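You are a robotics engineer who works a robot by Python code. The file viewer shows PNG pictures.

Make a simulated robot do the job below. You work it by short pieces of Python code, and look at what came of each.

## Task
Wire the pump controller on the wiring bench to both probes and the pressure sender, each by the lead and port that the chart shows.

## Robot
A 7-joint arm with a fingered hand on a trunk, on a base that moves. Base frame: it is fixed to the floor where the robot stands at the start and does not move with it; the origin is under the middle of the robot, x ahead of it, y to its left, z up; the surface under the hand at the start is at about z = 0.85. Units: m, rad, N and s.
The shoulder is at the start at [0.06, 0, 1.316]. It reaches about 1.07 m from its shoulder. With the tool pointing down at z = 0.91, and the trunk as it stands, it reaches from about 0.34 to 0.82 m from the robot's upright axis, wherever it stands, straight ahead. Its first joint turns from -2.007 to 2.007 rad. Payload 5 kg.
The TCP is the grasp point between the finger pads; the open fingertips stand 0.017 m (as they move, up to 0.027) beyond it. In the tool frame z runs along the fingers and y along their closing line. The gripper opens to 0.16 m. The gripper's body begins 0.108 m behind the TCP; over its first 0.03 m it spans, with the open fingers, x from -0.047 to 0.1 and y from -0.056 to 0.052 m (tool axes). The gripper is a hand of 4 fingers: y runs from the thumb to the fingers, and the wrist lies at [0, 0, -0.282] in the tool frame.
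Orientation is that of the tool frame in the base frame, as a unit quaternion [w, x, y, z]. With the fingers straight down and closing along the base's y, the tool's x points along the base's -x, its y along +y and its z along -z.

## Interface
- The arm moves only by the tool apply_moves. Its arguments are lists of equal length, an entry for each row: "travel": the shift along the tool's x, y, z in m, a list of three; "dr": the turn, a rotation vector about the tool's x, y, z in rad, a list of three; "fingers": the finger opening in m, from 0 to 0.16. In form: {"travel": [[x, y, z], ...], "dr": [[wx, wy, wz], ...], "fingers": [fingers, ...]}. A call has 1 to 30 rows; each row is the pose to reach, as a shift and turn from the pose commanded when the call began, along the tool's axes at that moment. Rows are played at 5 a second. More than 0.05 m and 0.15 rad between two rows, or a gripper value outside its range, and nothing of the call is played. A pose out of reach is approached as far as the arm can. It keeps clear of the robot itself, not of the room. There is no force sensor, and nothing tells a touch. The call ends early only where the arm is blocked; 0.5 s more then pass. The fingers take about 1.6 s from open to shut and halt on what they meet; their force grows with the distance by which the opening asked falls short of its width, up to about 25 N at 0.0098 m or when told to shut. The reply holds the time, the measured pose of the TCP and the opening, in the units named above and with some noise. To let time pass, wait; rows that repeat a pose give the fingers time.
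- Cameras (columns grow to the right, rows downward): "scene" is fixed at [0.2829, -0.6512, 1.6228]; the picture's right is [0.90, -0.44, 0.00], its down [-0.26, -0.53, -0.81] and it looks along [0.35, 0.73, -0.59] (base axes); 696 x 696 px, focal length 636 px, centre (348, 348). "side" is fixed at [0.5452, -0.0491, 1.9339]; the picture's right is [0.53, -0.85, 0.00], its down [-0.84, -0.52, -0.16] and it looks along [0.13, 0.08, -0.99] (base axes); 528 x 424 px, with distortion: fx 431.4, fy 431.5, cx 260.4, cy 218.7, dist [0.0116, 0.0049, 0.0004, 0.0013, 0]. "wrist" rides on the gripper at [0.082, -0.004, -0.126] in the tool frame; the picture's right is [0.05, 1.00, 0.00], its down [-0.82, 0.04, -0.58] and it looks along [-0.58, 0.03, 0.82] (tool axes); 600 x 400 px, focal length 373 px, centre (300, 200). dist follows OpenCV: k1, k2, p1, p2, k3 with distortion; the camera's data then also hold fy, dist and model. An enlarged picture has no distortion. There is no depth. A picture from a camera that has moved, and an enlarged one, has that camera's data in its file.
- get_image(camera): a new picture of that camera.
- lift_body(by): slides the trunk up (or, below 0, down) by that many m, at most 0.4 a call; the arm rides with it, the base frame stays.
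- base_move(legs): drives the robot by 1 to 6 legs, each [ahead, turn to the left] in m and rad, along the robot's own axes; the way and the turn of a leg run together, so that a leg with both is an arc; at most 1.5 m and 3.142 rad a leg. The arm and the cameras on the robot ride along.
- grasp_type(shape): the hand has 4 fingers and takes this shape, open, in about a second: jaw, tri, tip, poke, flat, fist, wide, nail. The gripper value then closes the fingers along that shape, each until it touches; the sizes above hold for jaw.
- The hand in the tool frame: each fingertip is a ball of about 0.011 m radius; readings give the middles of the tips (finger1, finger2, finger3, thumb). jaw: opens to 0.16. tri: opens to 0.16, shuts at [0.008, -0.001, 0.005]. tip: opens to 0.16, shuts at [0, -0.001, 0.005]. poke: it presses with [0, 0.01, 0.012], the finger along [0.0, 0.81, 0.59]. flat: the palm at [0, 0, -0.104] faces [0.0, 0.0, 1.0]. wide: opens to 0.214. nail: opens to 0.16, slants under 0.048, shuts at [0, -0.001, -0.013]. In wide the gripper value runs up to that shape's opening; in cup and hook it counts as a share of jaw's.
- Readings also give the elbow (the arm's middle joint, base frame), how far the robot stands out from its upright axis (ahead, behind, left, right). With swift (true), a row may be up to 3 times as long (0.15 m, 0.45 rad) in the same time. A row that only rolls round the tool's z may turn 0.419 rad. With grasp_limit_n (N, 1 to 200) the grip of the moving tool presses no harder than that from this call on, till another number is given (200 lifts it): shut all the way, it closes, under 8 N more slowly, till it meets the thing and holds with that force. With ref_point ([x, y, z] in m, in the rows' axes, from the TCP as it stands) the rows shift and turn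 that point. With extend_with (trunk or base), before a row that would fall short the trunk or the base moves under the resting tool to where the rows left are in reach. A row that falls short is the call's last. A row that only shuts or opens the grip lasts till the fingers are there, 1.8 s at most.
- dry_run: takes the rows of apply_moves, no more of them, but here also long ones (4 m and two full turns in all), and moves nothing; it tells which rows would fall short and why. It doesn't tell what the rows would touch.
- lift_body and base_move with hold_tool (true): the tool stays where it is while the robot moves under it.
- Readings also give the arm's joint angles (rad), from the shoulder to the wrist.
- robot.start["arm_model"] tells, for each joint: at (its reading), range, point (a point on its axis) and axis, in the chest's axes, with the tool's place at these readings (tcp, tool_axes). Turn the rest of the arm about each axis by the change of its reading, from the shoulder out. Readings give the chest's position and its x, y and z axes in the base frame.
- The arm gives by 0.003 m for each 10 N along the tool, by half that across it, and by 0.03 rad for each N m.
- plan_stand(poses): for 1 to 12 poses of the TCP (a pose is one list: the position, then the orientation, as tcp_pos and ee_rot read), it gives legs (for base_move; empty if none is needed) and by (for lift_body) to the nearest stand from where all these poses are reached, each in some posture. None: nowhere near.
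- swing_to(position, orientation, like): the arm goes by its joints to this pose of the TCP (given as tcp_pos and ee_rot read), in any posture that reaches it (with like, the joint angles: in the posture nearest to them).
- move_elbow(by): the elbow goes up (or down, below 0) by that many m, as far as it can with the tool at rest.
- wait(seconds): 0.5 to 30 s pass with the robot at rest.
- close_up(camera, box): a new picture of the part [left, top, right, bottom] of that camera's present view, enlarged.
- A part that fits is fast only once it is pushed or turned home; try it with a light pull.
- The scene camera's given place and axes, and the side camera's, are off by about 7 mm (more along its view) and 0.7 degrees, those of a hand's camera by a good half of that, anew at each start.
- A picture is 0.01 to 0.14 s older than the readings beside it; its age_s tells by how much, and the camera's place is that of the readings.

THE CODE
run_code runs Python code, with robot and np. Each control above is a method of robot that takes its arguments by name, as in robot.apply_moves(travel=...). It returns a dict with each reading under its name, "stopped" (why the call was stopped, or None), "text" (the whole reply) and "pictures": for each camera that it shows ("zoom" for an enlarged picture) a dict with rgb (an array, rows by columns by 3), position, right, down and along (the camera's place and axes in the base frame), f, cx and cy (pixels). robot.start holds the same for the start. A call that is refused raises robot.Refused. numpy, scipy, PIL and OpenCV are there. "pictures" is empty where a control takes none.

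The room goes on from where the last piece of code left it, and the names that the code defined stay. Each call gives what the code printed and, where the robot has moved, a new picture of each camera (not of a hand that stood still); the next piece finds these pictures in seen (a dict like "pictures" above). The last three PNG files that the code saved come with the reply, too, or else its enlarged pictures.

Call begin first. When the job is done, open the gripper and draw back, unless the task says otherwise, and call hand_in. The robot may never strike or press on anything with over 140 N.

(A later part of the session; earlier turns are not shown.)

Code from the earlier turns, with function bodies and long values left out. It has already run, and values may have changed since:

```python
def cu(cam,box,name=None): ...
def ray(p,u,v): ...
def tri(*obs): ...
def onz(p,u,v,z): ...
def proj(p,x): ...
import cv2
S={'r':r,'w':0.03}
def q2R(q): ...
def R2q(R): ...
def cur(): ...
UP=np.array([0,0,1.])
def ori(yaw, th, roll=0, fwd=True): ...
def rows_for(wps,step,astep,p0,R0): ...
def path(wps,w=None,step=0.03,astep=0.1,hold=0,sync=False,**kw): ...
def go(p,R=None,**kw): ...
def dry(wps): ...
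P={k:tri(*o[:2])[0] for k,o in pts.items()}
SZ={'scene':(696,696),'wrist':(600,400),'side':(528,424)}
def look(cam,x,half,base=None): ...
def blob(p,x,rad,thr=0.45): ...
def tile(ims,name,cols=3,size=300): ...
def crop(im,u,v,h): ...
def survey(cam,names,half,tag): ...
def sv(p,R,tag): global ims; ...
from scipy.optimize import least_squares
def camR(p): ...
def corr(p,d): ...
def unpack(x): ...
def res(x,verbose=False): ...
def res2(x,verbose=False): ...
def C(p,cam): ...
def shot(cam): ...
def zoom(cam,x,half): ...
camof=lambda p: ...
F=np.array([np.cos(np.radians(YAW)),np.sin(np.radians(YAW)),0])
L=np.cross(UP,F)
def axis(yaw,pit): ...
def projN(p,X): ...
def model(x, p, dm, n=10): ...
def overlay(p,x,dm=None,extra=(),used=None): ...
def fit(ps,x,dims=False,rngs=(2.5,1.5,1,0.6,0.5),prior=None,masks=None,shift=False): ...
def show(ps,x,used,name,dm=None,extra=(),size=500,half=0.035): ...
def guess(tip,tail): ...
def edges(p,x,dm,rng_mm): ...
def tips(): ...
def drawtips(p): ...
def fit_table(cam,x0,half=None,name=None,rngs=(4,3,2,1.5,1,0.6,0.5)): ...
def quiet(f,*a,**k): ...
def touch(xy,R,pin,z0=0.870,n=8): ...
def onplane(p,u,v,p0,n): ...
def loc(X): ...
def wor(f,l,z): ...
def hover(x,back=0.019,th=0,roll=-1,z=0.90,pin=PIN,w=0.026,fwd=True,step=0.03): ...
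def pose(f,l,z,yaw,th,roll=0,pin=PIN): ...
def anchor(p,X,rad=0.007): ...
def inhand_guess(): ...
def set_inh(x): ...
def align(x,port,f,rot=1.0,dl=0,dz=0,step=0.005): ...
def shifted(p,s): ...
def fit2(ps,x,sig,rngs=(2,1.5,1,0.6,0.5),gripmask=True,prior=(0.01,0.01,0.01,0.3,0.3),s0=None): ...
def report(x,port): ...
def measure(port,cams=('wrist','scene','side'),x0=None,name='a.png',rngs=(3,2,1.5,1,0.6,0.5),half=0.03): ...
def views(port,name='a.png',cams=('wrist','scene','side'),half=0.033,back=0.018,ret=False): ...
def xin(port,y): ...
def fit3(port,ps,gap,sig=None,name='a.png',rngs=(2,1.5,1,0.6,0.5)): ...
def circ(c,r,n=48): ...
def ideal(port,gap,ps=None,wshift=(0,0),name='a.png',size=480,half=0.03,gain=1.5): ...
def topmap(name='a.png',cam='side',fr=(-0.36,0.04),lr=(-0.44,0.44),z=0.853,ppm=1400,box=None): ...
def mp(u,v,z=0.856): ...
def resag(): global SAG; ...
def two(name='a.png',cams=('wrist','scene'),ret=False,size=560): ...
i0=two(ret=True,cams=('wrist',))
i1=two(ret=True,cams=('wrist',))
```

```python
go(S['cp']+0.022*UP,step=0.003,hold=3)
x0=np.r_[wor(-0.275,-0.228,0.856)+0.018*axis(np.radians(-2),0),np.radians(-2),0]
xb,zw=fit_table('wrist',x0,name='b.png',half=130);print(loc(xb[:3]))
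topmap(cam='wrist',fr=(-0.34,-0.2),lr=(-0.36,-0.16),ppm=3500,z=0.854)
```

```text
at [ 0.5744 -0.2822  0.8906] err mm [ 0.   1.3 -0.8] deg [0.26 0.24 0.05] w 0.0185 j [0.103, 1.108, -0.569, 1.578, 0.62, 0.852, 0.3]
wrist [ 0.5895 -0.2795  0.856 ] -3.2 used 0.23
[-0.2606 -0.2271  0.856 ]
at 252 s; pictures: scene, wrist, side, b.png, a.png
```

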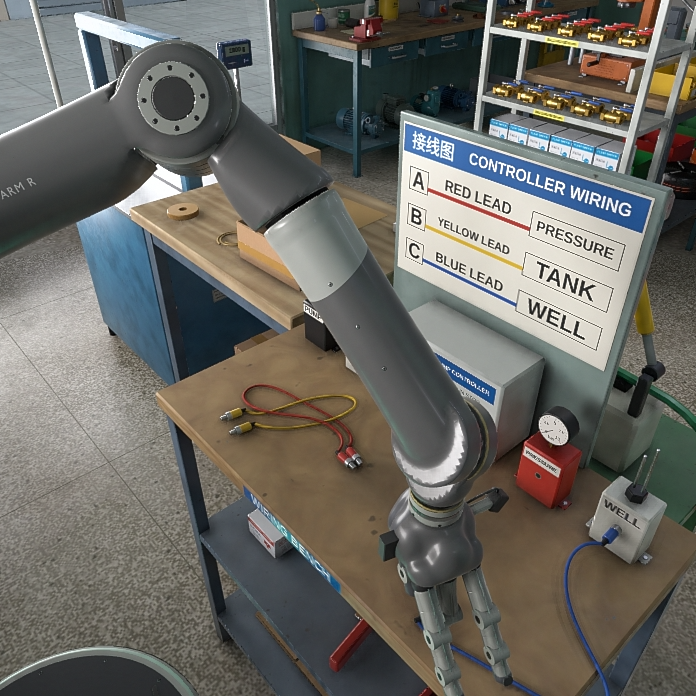

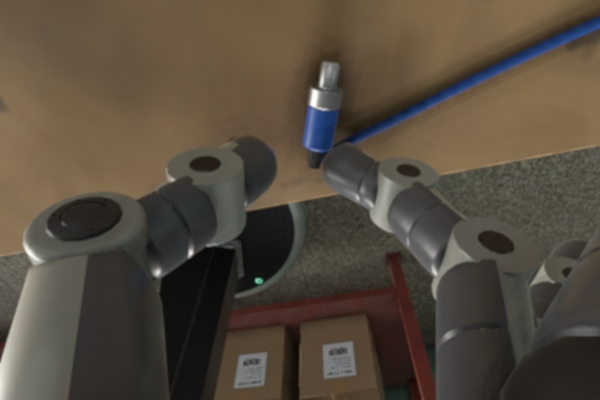

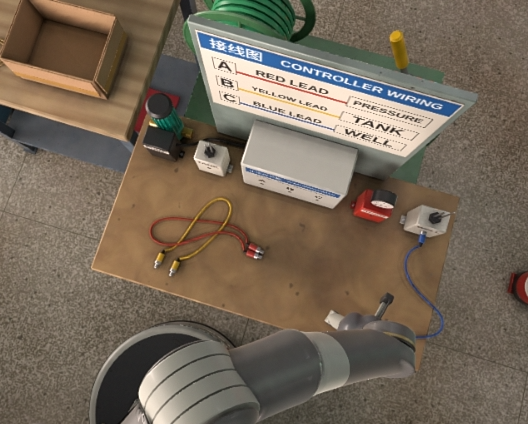

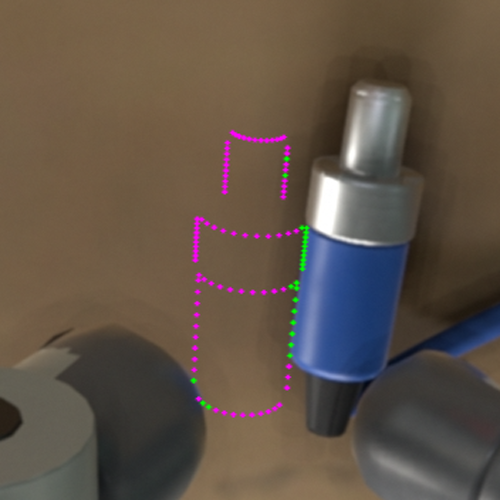

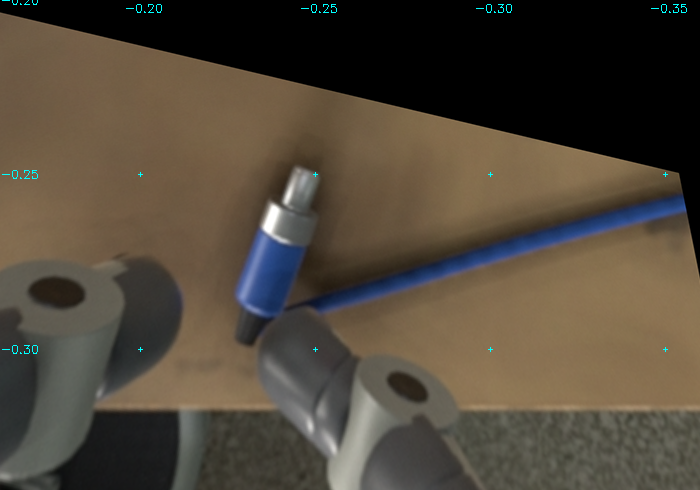

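```python
xb,zw=fit_table('wrist',guess(mp(303,168),mp(245,342)),name='b.png',half=130);print(loc(xb[:3]))
gl=loc(xb[:3]-0.012*axis(xb[3],0));yb=np.degrees(xb[3])
path([pose(gl[0],gl[1],0.93,yb,0,-1),pose(gl[0],gl[1],0.93,yb,65,-1)],w=0.022,step=0.015,astep=0.08)
hover(xb,back=0.012,th=65,roll=-1,z=0.885,w=0.022,step=0.012)
xb,zw=fit_table('wrist',xb,name='a.png',half=110);resag();print(loc(xb[:3]),[loc(t) for t in tips()])
```

```text
wrist [ 0.5966 -0.2951  0.856 ] -5.3 used 0.88
[-0.2579 -0.244   0.856 ]
at [ 0.5815 -0.2956  0.9327] err mm [-0.2 -0.2 -0.6] deg [-0.01  0.3   0.38] w 0.022 j [0.672, 1.119, -0.12, 2.082, 2.047, 1.473, -1.925]
at [ 0.5813 -0.2945  0.8869] err mm [-0.4  0.9 -1.4] deg [-0.05  0.15  0.22] w 0.022 j [0.675, 1.239, -0.113, 1.998, 2.051, 1.515, -1.962]
wrist [ 0.5986 -0.2921  0.856 ] -6.7 used 0.76
sag [-0.8  1.4 -1.1]
[-0.2552 -0.2417  0.856 ] [array([-0.3161, -0.3575,  0.9185]), array([-0.2752, -0.2622,  0.8837]), array([-0.3366, -0.3448,  0.8634]), array([-0.2613, -0.2175,  0.8852])]
at 257 s; pictures: scene, wrist, side, b.png, a.png
```

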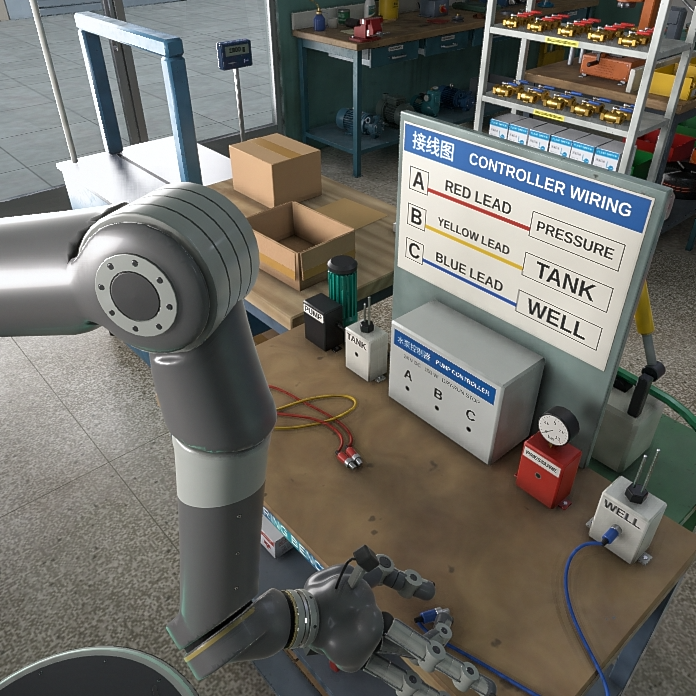

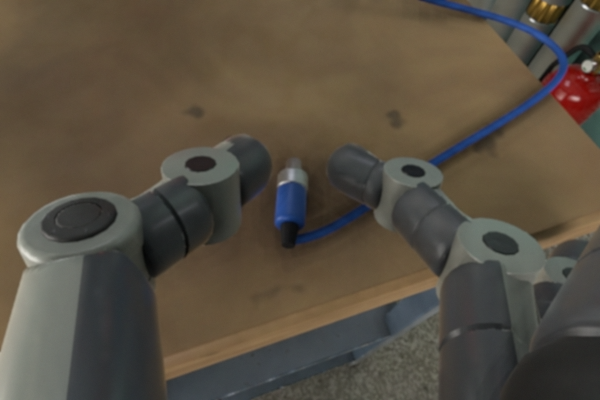

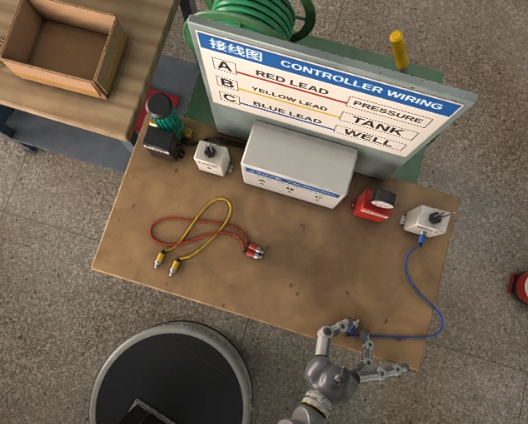

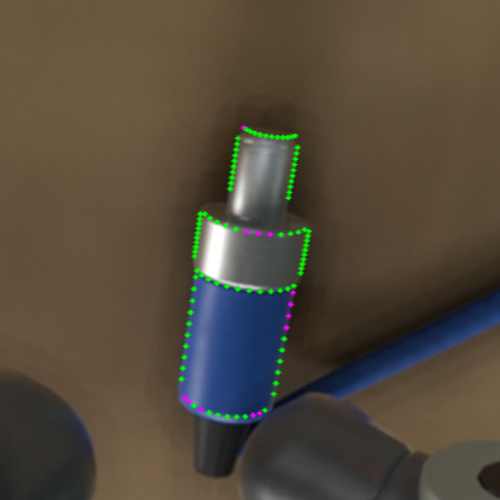

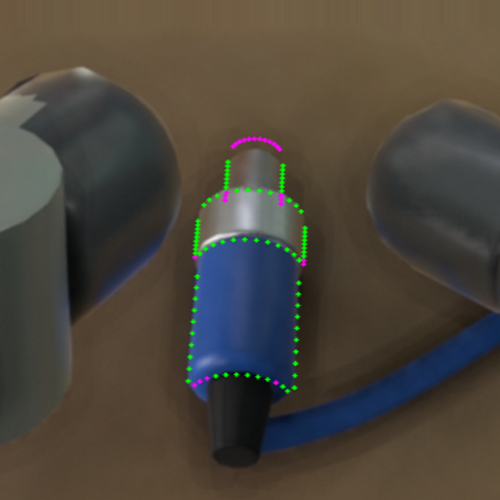

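```python
def grab(xb,back,th,roll,z=0.8598,w=0.020,lift=0.02):
    hover(xb,back=back,th=th,roll=roll,z=0.872,w=w,step=0.006)
    hover(xb,back=back,th=th,roll=roll,z=z,w=w,step=0.003);print(tips()[:,2])
    i0=two(ret=True,cams=('wrist','side'))
    go(S['cp'],w=0.0,grasp_limit_n=5,hold=1);print(S['r']['fingertips'],tips()[:,2])
    i1=two(ret=True,cams=('wrist','side'))
    go(S['cp']+[0,0,lift],step=0.004,hold=2);print(S['r']['fingertips'])
    i2=two(ret=True,cams=('wrist','side'));tile([i0[0],i1[0],i2[0],i0[1],i1[1],i2[1]],'a.png',3,400)
grab(xb,0.015,65,-1.5)
```

```text
at [ 0.5795 -0.2913  0.8736] err mm [-0.8  1.  -1.7] deg [-0.18 -0.02 -0.11] w 0.0203 j [0.672, 1.274, -0.101, 1.988, 2.086, 1.532, -1.979]
at [ 0.5788 -0.2915  0.8636] err mm [-1.5  0.8  0.5] deg [-0.28 -0.11 -0.17] w 0.0201 j [0.672, 1.302, -0.099, 1.967, 2.089, 1.543, -1.991]
[0.8946 0.8608 0.8393 0.8624]
at [ 0.5793 -0.2916  0.864 ] err mm [-1.   0.7  0.9] deg [-0.25 -0.21 -0.01] w 0.0069 j [0.672, 1.302, -0.099, 1.967, 2.087, 1.543, -1.99]
[[0.0303, 0.1147, -0.0071], [0.0002, 0.0162, 0.0068], [-0.0299, 0.1138, -0.0053], [0.0, -0.0154, 0.0047]] [0.8919 0.861  0.8365 0.8624]
at [ 0.5769 -0.2909  0.8825] err mm [-3.4  1.4 -0.6] deg [-0.02  0.14 -0.55] w 0.0065 j [0.677, 1.244, -0.094, 2.018, 2.096, 1.522, -1.979]
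[[0.0294, 0.0992, 0.0022], [0.0002, 0.0162, 0.0068], [-0.0299, 0.1068, -0.0018], [0.0, -0.0154, 0.0047]]
at 263 s; pictures: scene, wrist, side, a.png
```

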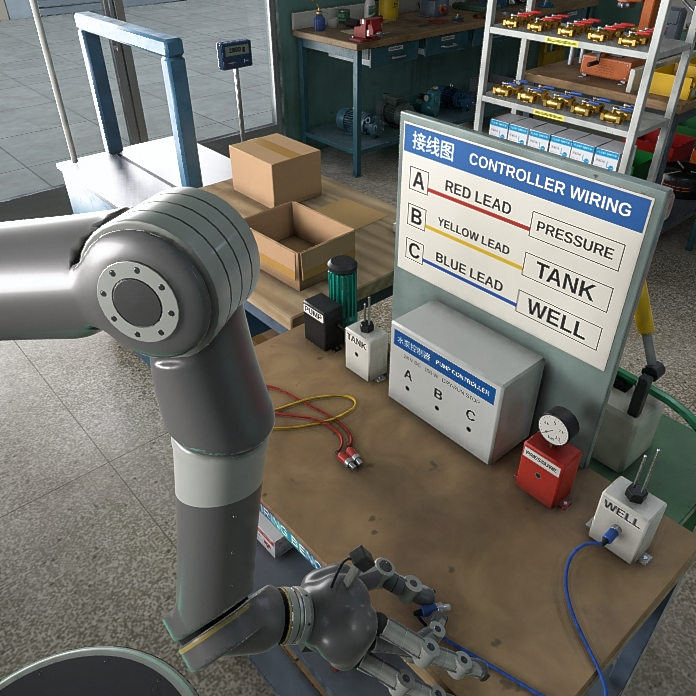

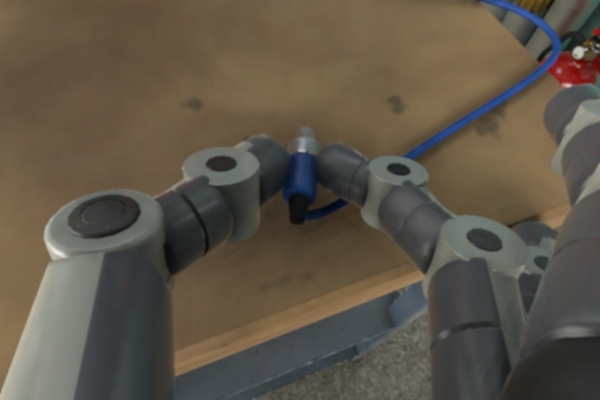

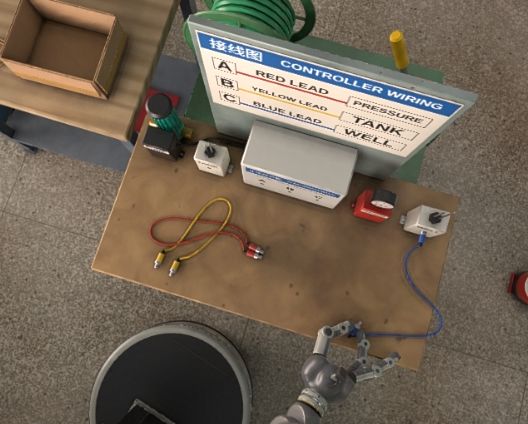

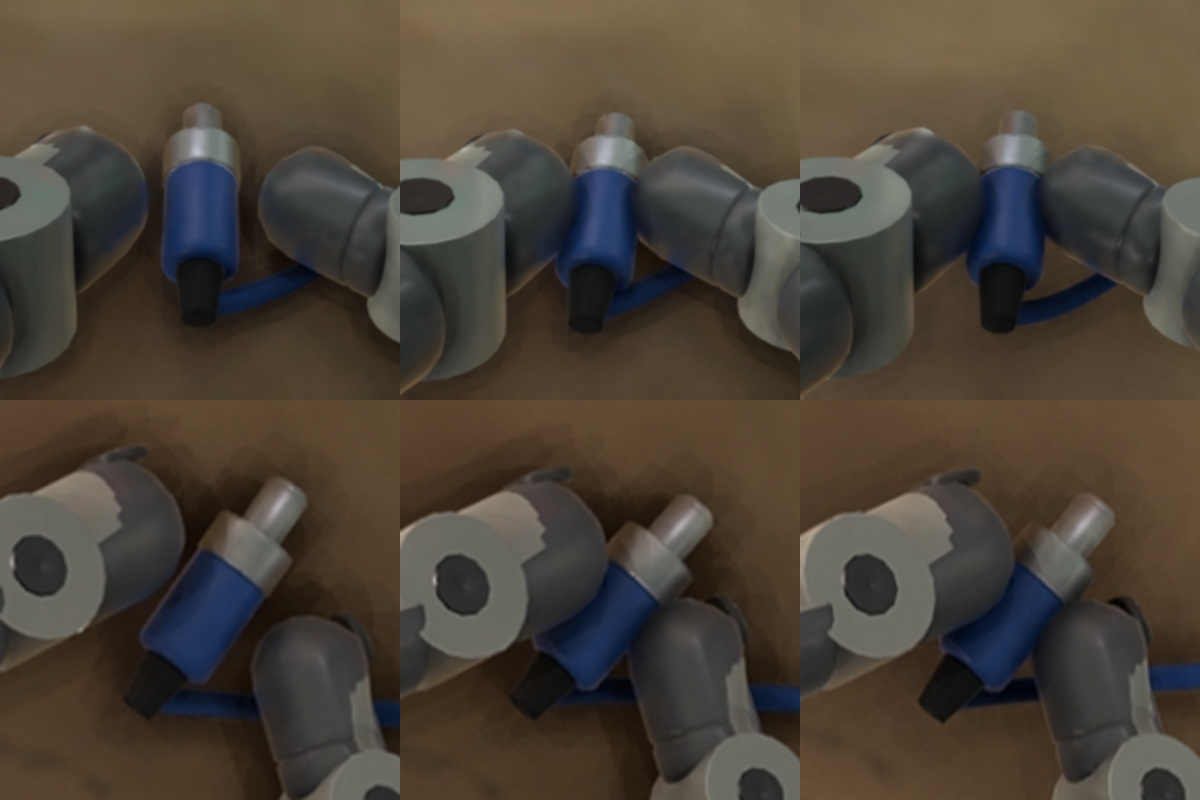

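```python
go(S['cp']+0.035*UP,step=0.008)
path([pose(-0.18,-0.15,0.918,10,65,10),pose(-0.055,-0.071,0.905,16,65,15)],step=0.012,astep=0.05,hold=2)
print(S['r']['fingertips'],[loc(t) for t in tips()])
g=tips()[[1,3]].mean(0)
x=measure('C',x0=np.r_[g+0.014*F-0.006*UP,np.radians(12),0.0],rngs=(4,4,3,2,1.5,1,0.6,0.5),half=0.04)
```

```text
at [ 0.5795 -0.2915  0.9184] err mm [-0.8  0.8  0.3] deg [-0.07  0.13 -0.05] w 0.0064 j [0.668, 1.154, -0.106, 2.079, 2.082, 1.499, -1.95]
at [ 0.7444 -0.0747  0.9079] err mm [-0.3  3.7 -0.6] deg [0.04 0.3  0.03] w 0.0064 j [0.281, 1.199, 0.017, 1.862, 2.346, 1.255, -2.182]
[[0.0305, 0.1092, -0.0044], [0.0002, 0.0162, 0.0068], [-0.0301, 0.11, -0.0037], [0.0002, -0.0161, 0.0045]] [array([-0.0471, -0.1672,  0.9644]), array([-0.0515, -0.0857,  0.9094]), array([-0.072 , -0.1826,  0.9114]), array([-0.0542, -0.0542,  0.9021])]
wrist anchor [0.11 1.6 ]
tip f,l,z mm [-29.13  -4.14   1.99] yaw 0.0 pitch -5.9
used [0.42, 0.11, 0.44] shift [-0.6  1.6]
at 270 s; pictures: scene, wrist, side, a.png
```

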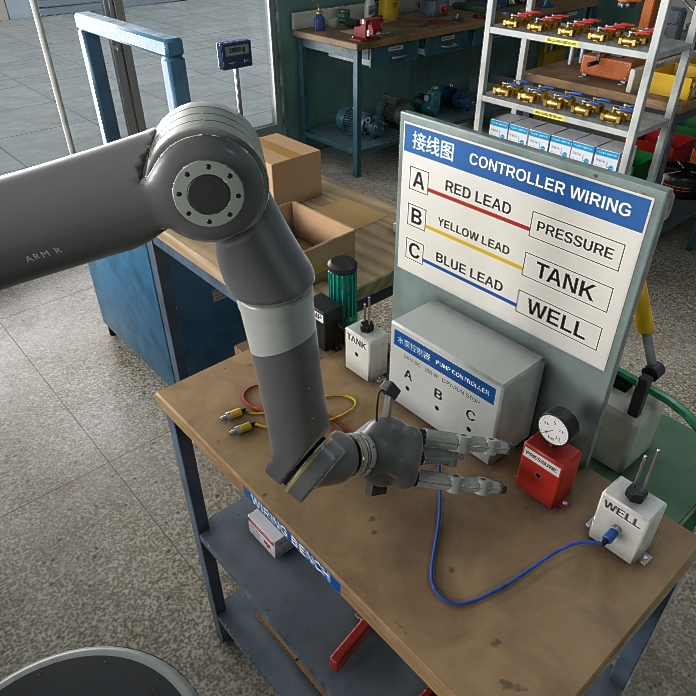

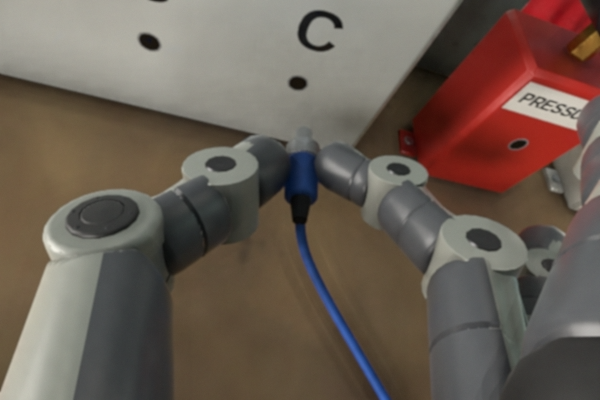

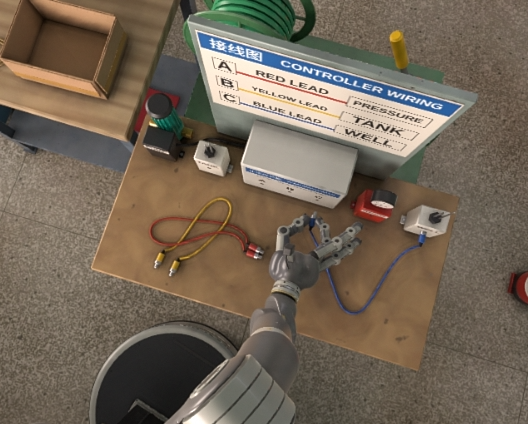

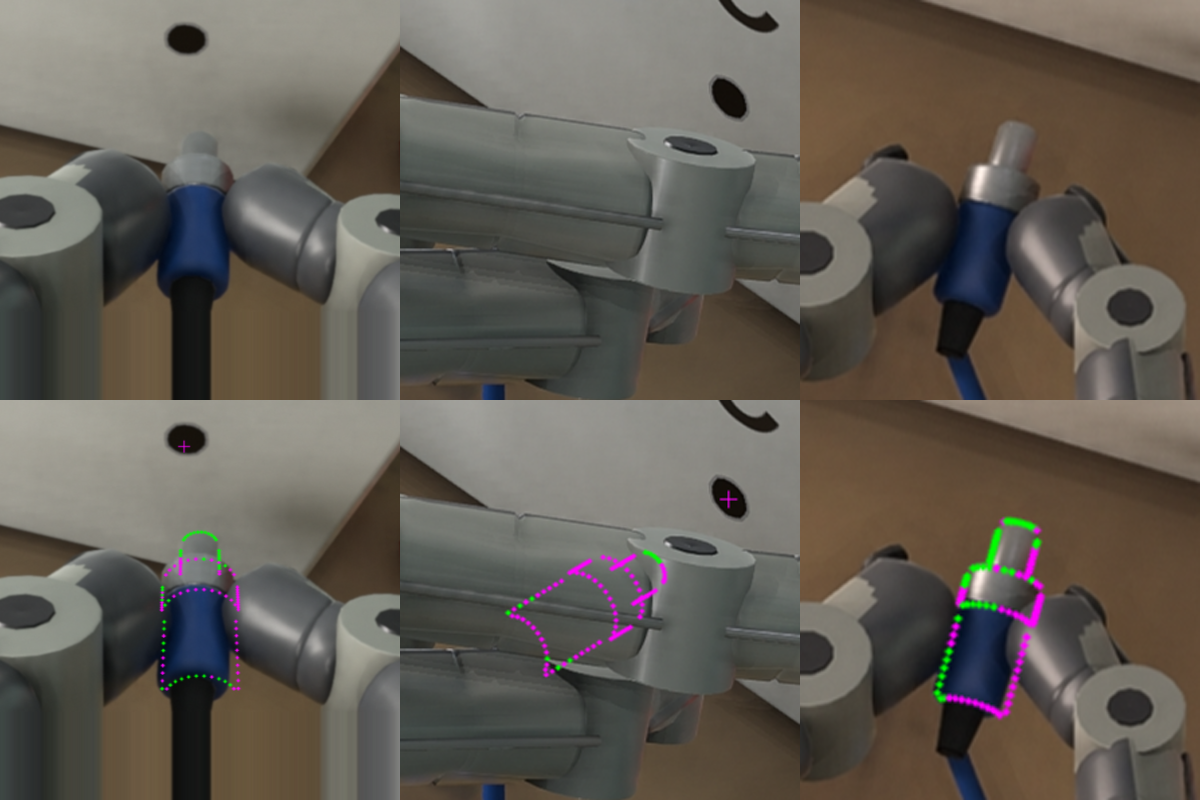

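```python
def big(port,c=None,cams=('wrist','side'),half=0.04,size=640,gain=1.25,anch=True):
    c=c if c is not None else (tips()[[1,3]].mean(0)-0.006*UP+0.012*F);out=[];ims=[]
    for cam in cams:
        base=shot(cam);sc=base['f']/((c-base['position'])@base['along'])
        W,H=SZ[cam];p=C(look(cam,c,max(half*sc*W/H,W/12),base),cam)
        if cam=='wrist' and anch:
            p,d=anchor(p,P[port]);print('anchor',d)
        h=int(half*p['f']/((c-p['position'])@p['along']));u0,v0=proj(p,c);k=size/(2*h)
        im=cv2.resize(crop(p['rgb'],u0-.5,v0-.5,h),(size,size),interpolation=cv2.INTER_CUBIC)
        q={a:b for a,b in p.items() if a not in('rgb','g2','g')};q['f']=p['f']*k;q['cx']=(p['cx']-u0)*k+size/2;q['cy']=(p['cy']-v0)*k+size/2
        q['rgb']=np.clip(im.astype(float)*gain,0,255).astype(np.uint8);out.append(q)
    S['big']=out;return out
def draw(x,port,name='a.png',qs=None):
    ims=[]
    for q in qs or S['big']:
        im=q['rgb'].copy();rings=[(P[port],F,0.0043,(255,0,255))]
        if x is not None:
            a=axis(*x[3:]);rings+=[(x[:3]+s*a,a,r,col) for s,r,col in((0.0115,0.0037,(0,255,255)),(0,0.00755,(0,255,0)),(-0.008,0.00755,(0,255,0)),(-0.0277,0.0066,(0,255,0)),(-0.038,0.0029,(255,255,0)))]
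        for c,a,r,col in rings:
            e1=np.cross(UP,a);e1/=np.linalg.norm(e1);e2=np.cross(a,e1);t=np.linspace(0,2*np.pi,40,endpoint=False)
            for u,v in projN(q,c+r*(np.outer(np.cos(t),e1)+np.outer(np.sin(t),e2))): cv2.circle(im,(int((u-.5)*8),int((v-.5)*8)),7,col,-1,cv2.LINE_AA,3)
        ims.append(im)
    tile(ims,name,len(ims),ims[0].shape[1])
big('C');draw(None,'C')
```

```text
anchor [0.11 1.59]
at 270 s; pictures: a.png
```

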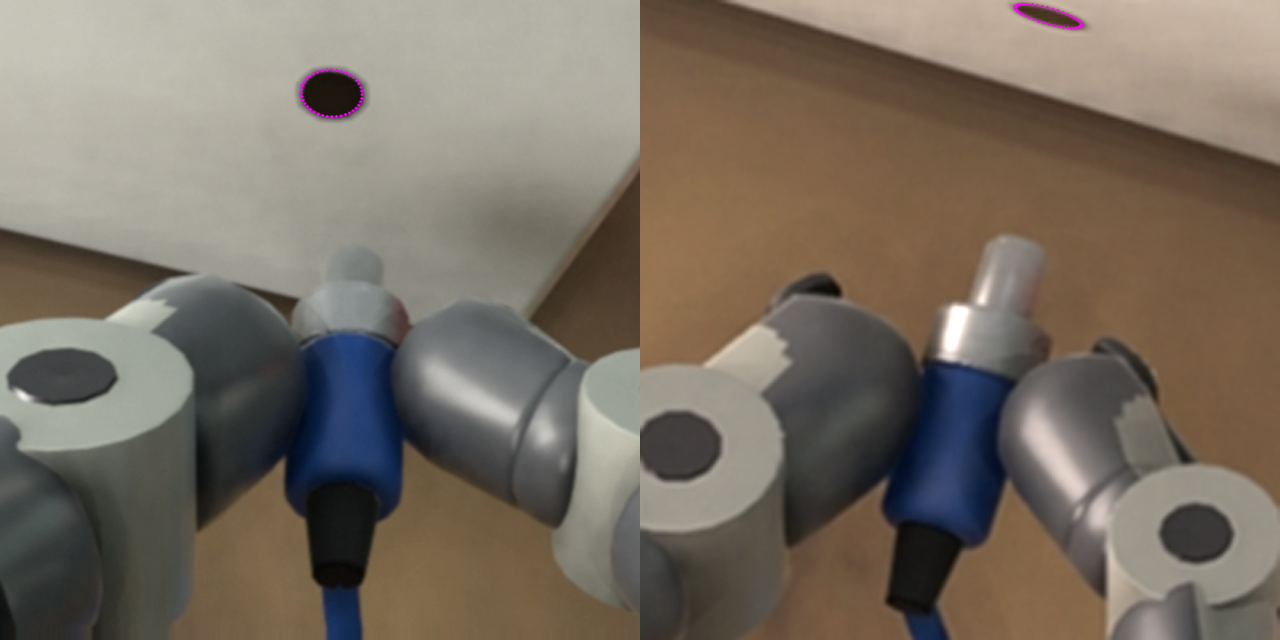

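```python
KP=[(0.0117,0.0033),(0,0.0073),(-0.008,0.0073),(-0.028,0.0045),(-0.0375,-0.003)]
def clickfit(port,cl,x0=None,qs=None,name='a.png',off=(0,640,1280)):
    qs=qs or S['big'];x0=inhand_guess() if x0 is None else x0
    def f(x):
        a=axis(*x[3:]);o=[]
        for q,c,ox in zip(qs,cl,off):
            v=q['position']-x[:3];e1=v-(v@a)*a;e1/=np.linalg.norm(e1);sc=q['f']/((x[:3]-q['position'])@q['along'])/1000
            for (s,r),uv in zip(KP,c):
                if uv is not None: o+=list((proj(q,x[:3]+s*a+r*e1)-(np.array(uv)-[ox,0]))/sc)
        return np.array(o)
    s=least_squares(f,x0,x_scale=[.001]*3+[.03]*2);print('res mm',s.fun.round(1));report(s.x,port);draw(s.x,port,name,qs);return s.x
x=clickfit('C',[[(355,246),(351,281),(350,335),(342,483),(337,588)],[(1018,237),(996,310),(981,364),(934,526),(909,612)]],x0=x)
```

```text
res mm [-0.3 -0.2  0.   0.5 -0.1 -0.2  0.3 -0.1  0.5  0.5  0.4 -0.4  0.2 -0.
 -0.2  0.6 -0.3 -0.4 -0.5 -0.4]
tip f,l,z mm [-28.32  -4.29  -1.05] yaw -1.6 pitch -6.5
at 270 s; pictures: a.png
```

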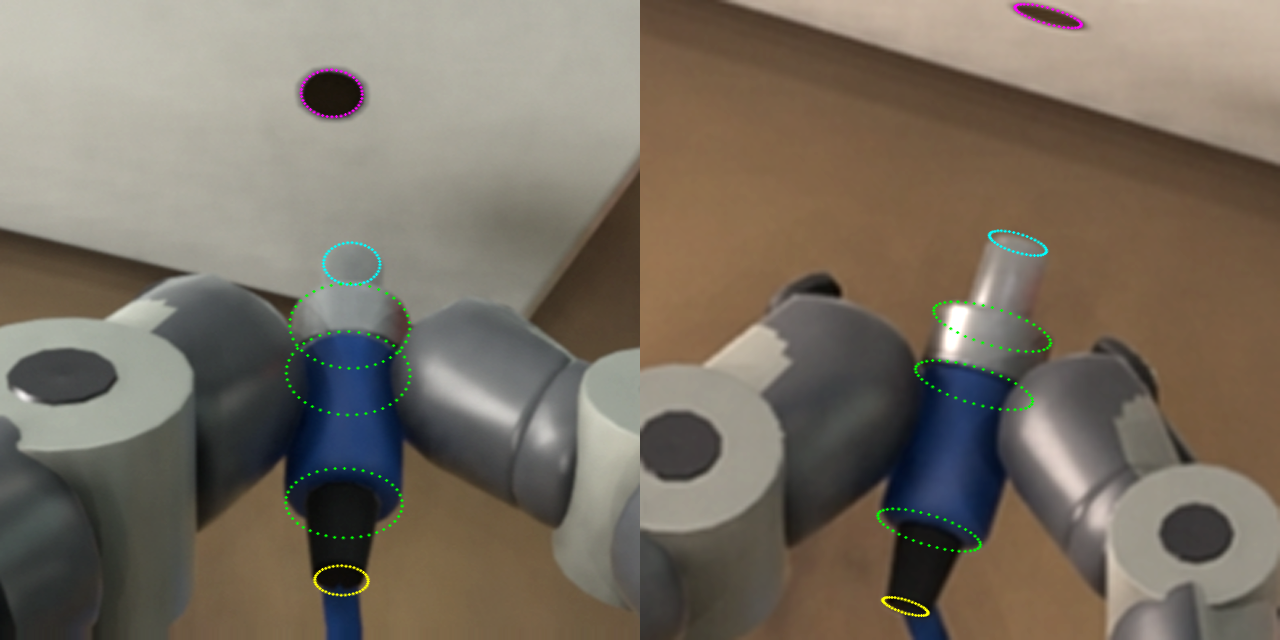

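```python
align(x,'C',-0.011,rot=0.9)
big('C',half=0.034);draw(inhand_guess(),'C');report(inhand_guess(),'C');print([loc(t) for t in tips()])
```

```text
at [ 0.7569 -0.0689  0.9045] err mm [-2.7  1.9 -1.9] deg [ 0.13  0.29 -0.21] w 0.0064 j [0.304, 1.285, 0.038, 1.782, 2.269, 1.377, -2.231]
anchor [-0.64  0.13]
tip f,l,z mm [-11.   0.   0.] yaw -0.2 pitch -0.7
[array([-0.0373, -0.1647,  0.9618]), array([-0.0377, -0.0832,  0.9067]), array([-0.0564, -0.1805,  0.9065]), array([-0.0403, -0.0518,  0.8991])]
at 271 s; pictures: scene, wrist, side, a.png
```

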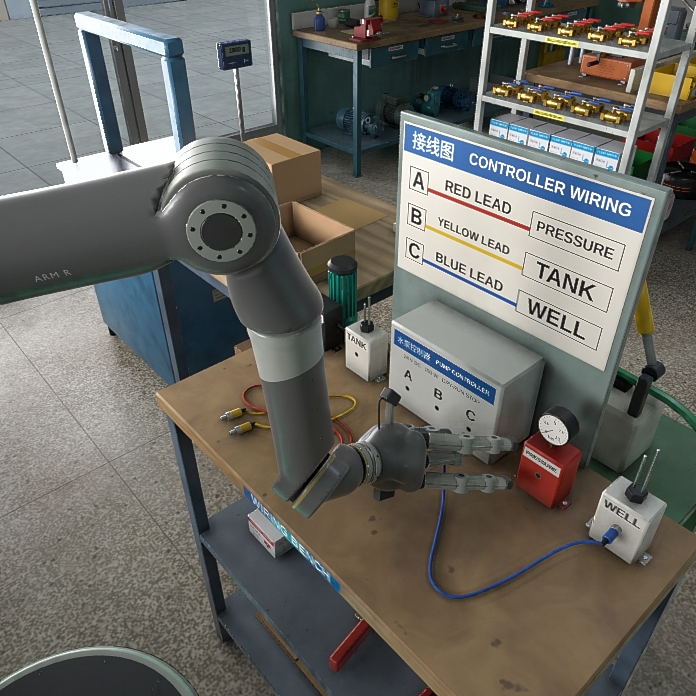

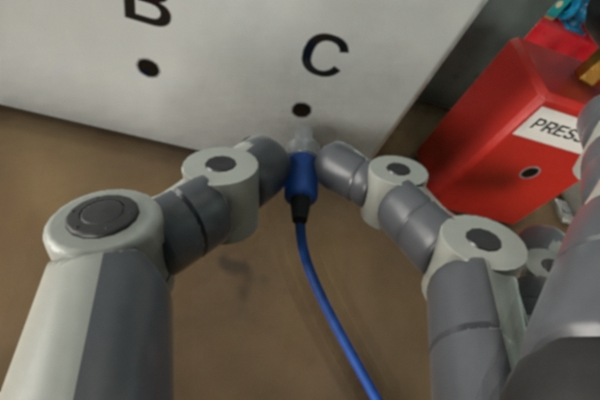

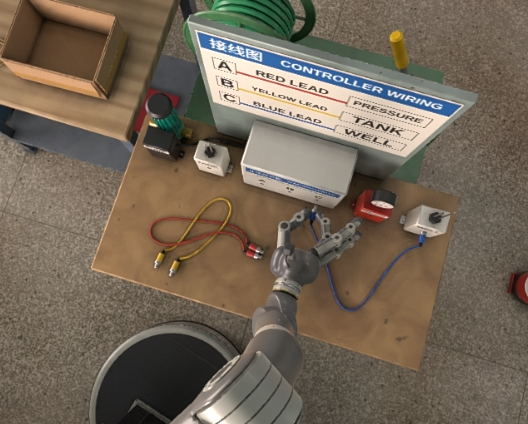

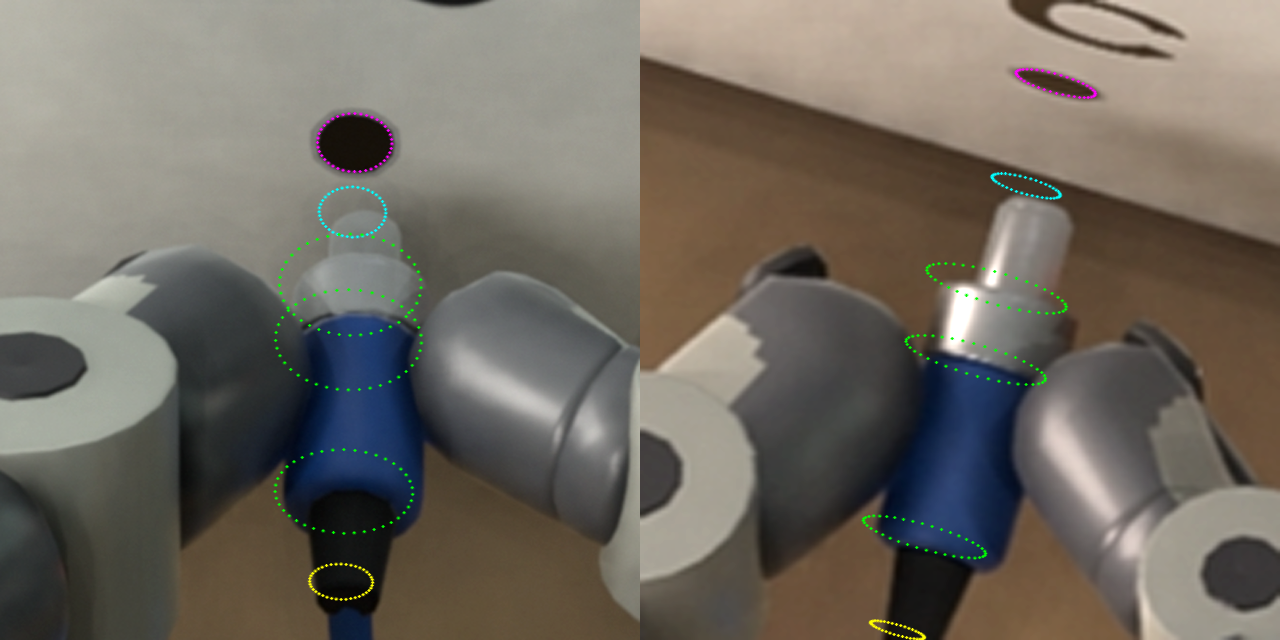

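```python
x=clickfit('C',[[(366,211),(363,254),(361,314),(353,491),(348,616)],[(1038,200),(1013,290),(993,358),(936,550),None]],name='b.png')
align(x,'C',-0.003,rot=0.5,step=0.002)
big('C',half=0.03,anch=False,c=P['C']-0.014*F);draw(inhand_guess(),'C');print([loc(t) for t in tips()])
```

```text
res mm [-0.1 -0.1  0.   0.4 -0.  -0.   0.1 -0.3  0.1  0.1  0.3 -0.5 -0.1  0.1
 -0.3  0.5 -0.1 -0.2]
tip f,l,z mm [-12.12  -1.89  -1.53] yaw -0.8 pitch -0.6
at [ 0.7652 -0.0652  0.907 ] err mm [-2.7  1.6 -0.8] deg [-0.06  0.06 -0.1 ] w 0.0064 j [0.297, 1.288, 0.038, 1.761, 2.271, 1.365, -2.224]
[array([-0.0279, -0.163 ,  0.9648]), array([-0.0286, -0.0817,  0.9093]), array([-0.0464, -0.1792,  0.9094]), array([-0.0314, -0.0503,  0.9016])]
at 273 s; pictures: scene, wrist, side, b.png, a.png
```

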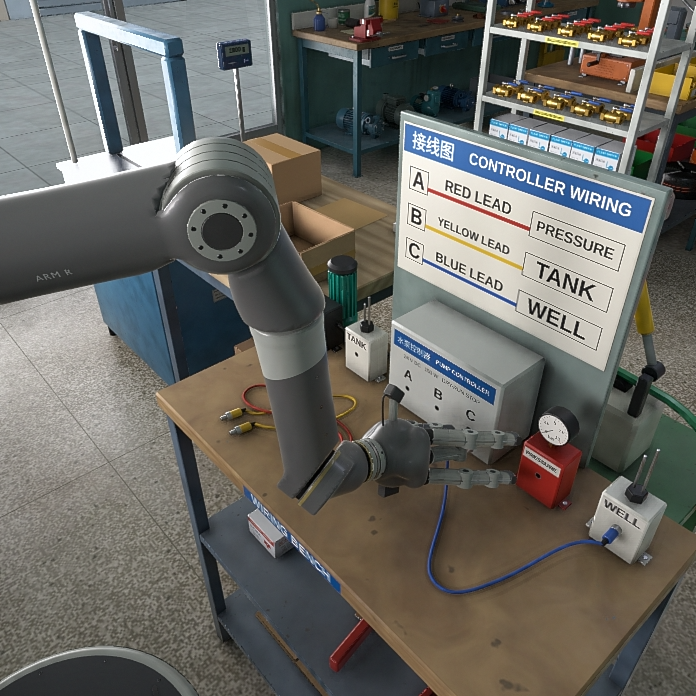

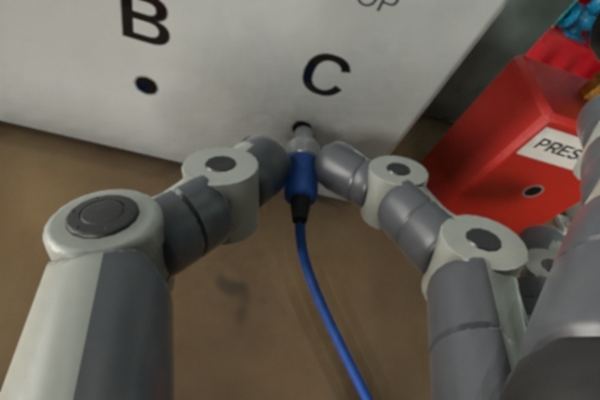

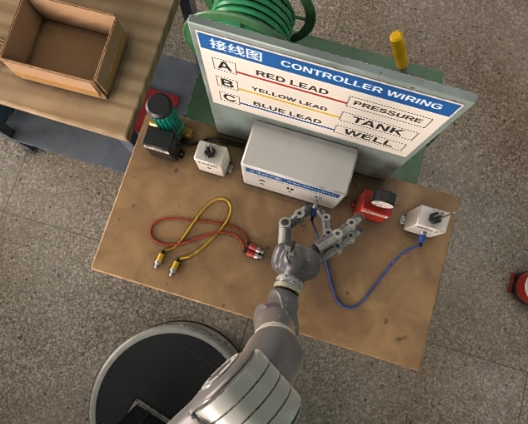

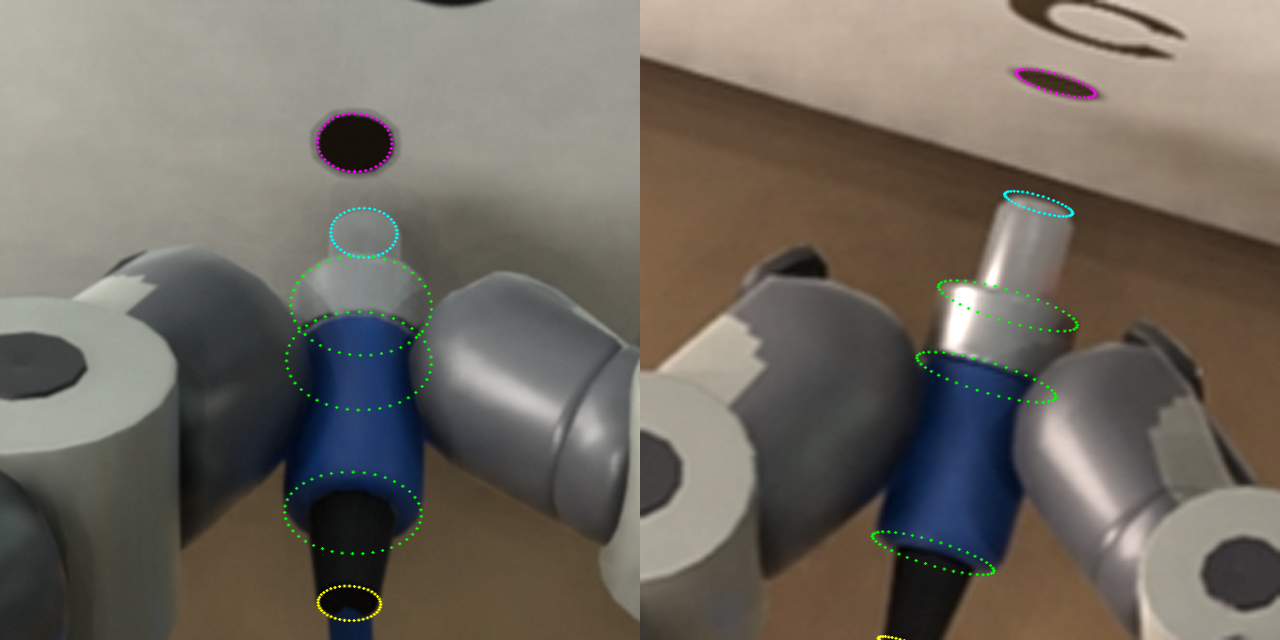

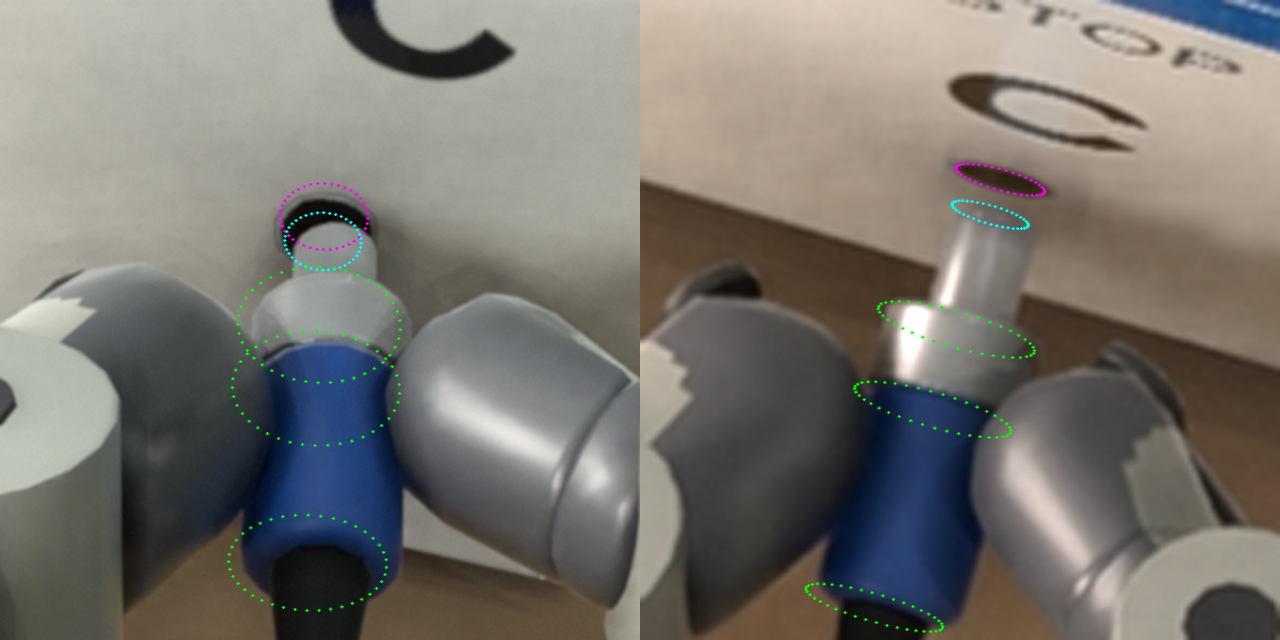

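```python
go(S['cp']+0.0015*F+0.0008*L-0.0008*UP,step=0.001,hold=2)
i0=views('C',cams=('wrist','side'),ret=True,half=0.03)
go(S['cp']+0.0045*F,step=0.001,hold=3);print(S['r']['fingertips'],loc(cur()[0]),loc(S['cp']))
i1=views('C',cams=('wrist','side'),ret=True,half=0.03);tile(i0+i1,'a.png',2,480)
```

```text
at [ 0.7668 -0.0632  0.9052] err mm [-2.4  2.5 -1.8] deg [-0.06  0.06 -0.1 ] w 0.0064 j [0.295, 1.292, 0.04, 1.756, 2.272, 1.363, -2.224]
at [ 0.772  -0.0645  0.9046] err mm [-1.5  0.  -2.4] deg [-0.15  0.15 -0.01] w 0.0064 j [0.29, 1.293, 0.042, 1.742, 2.281, 1.349, -2.217]
[[0.0305, 0.1092, -0.0044], [0.0002, 0.0162, 0.0068], [-0.0301, 0.11, -0.0037], [0.0002, -0.0161, 0.0045]] [-0.0287 -0.0667  0.9046] [-0.0273 -0.0671  0.907 ]
at 276 s; pictures: scene, wrist, side, a.png
```

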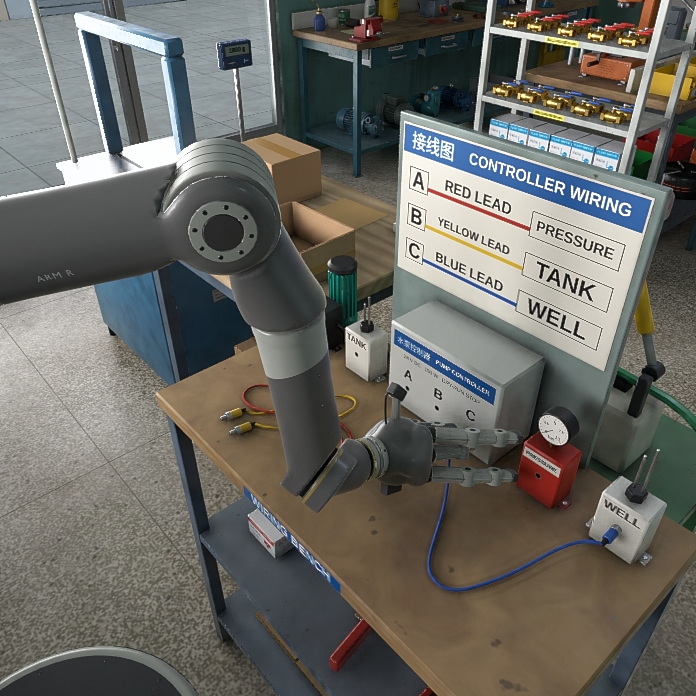

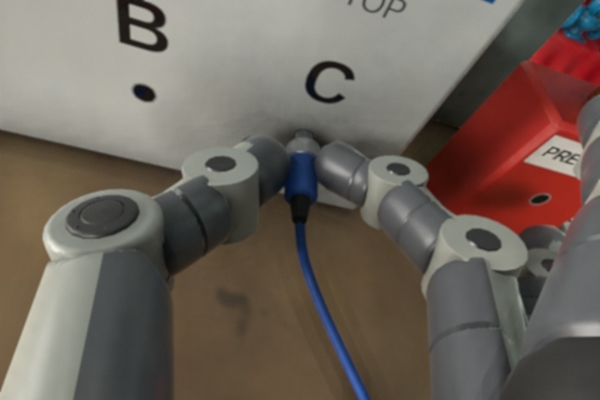

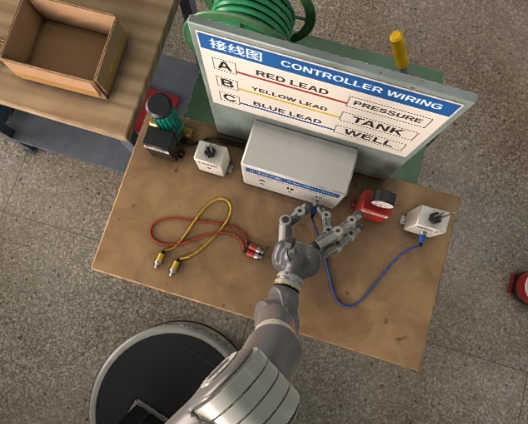

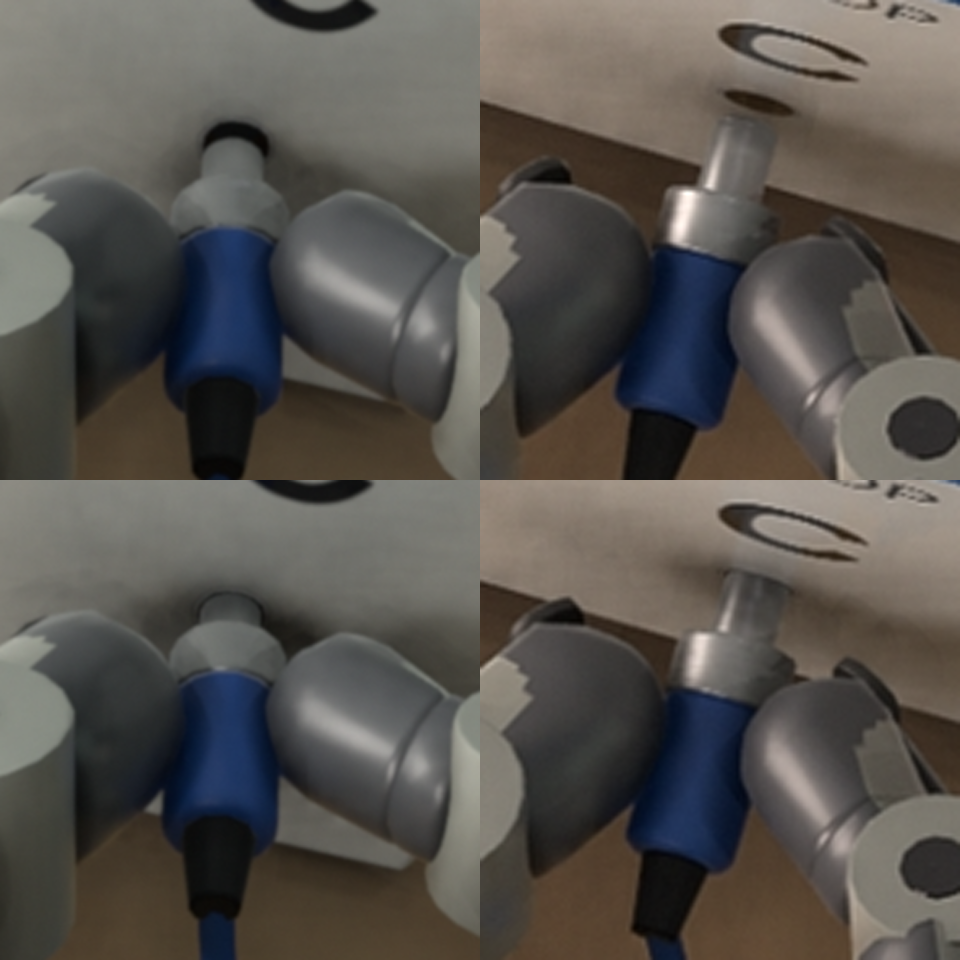

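```python
go(S['cp']+0.002*F,w=0.0,grasp_limit_n=10,step=0.001,hold=2)
go(S['cp']+0.003*F,step=0.001,hold=3);print(S['r']['fingertips'],loc(cur()[0]),loc(S['cp']),[loc(t) for t in tips()])
views('C',cams=('wrist','side'),half=0.03)
```

```text
at [ 0.774  -0.0635  0.9058] err mm [-1.4  0.5 -1.2] deg [-0.08  0.04 -0.26] w 0.0079 j [0.288, 1.292, 0.042, 1.74, 2.285, 1.344, -2.215]
at [ 0.7749 -0.0626  0.9064] err mm [-3.4  0.6 -0.6] deg [-0.17  0.01 -0.33] w 0.0069 j [0.286, 1.293, 0.044, 1.733, 2.288, 1.339, -2.21]
[[0.0295, 0.0946, 0.005], [0.0004, 0.0155, 0.0059], [-0.0303, 0.0942, 0.0039], [-0.0008, -0.0163, 0.0042]] [-0.0254 -0.0656  0.9064] [-0.0223 -0.0671  0.907 ] [array([-0.0099, -0.1497,  0.9567]), array([-0.0195, -0.0809,  0.909 ]), array([-0.0299, -0.1645,  0.9023]), array([-0.0219, -0.0504,  0.9001])]
at 279 s; pictures: scene, wrist, side, a.png
```

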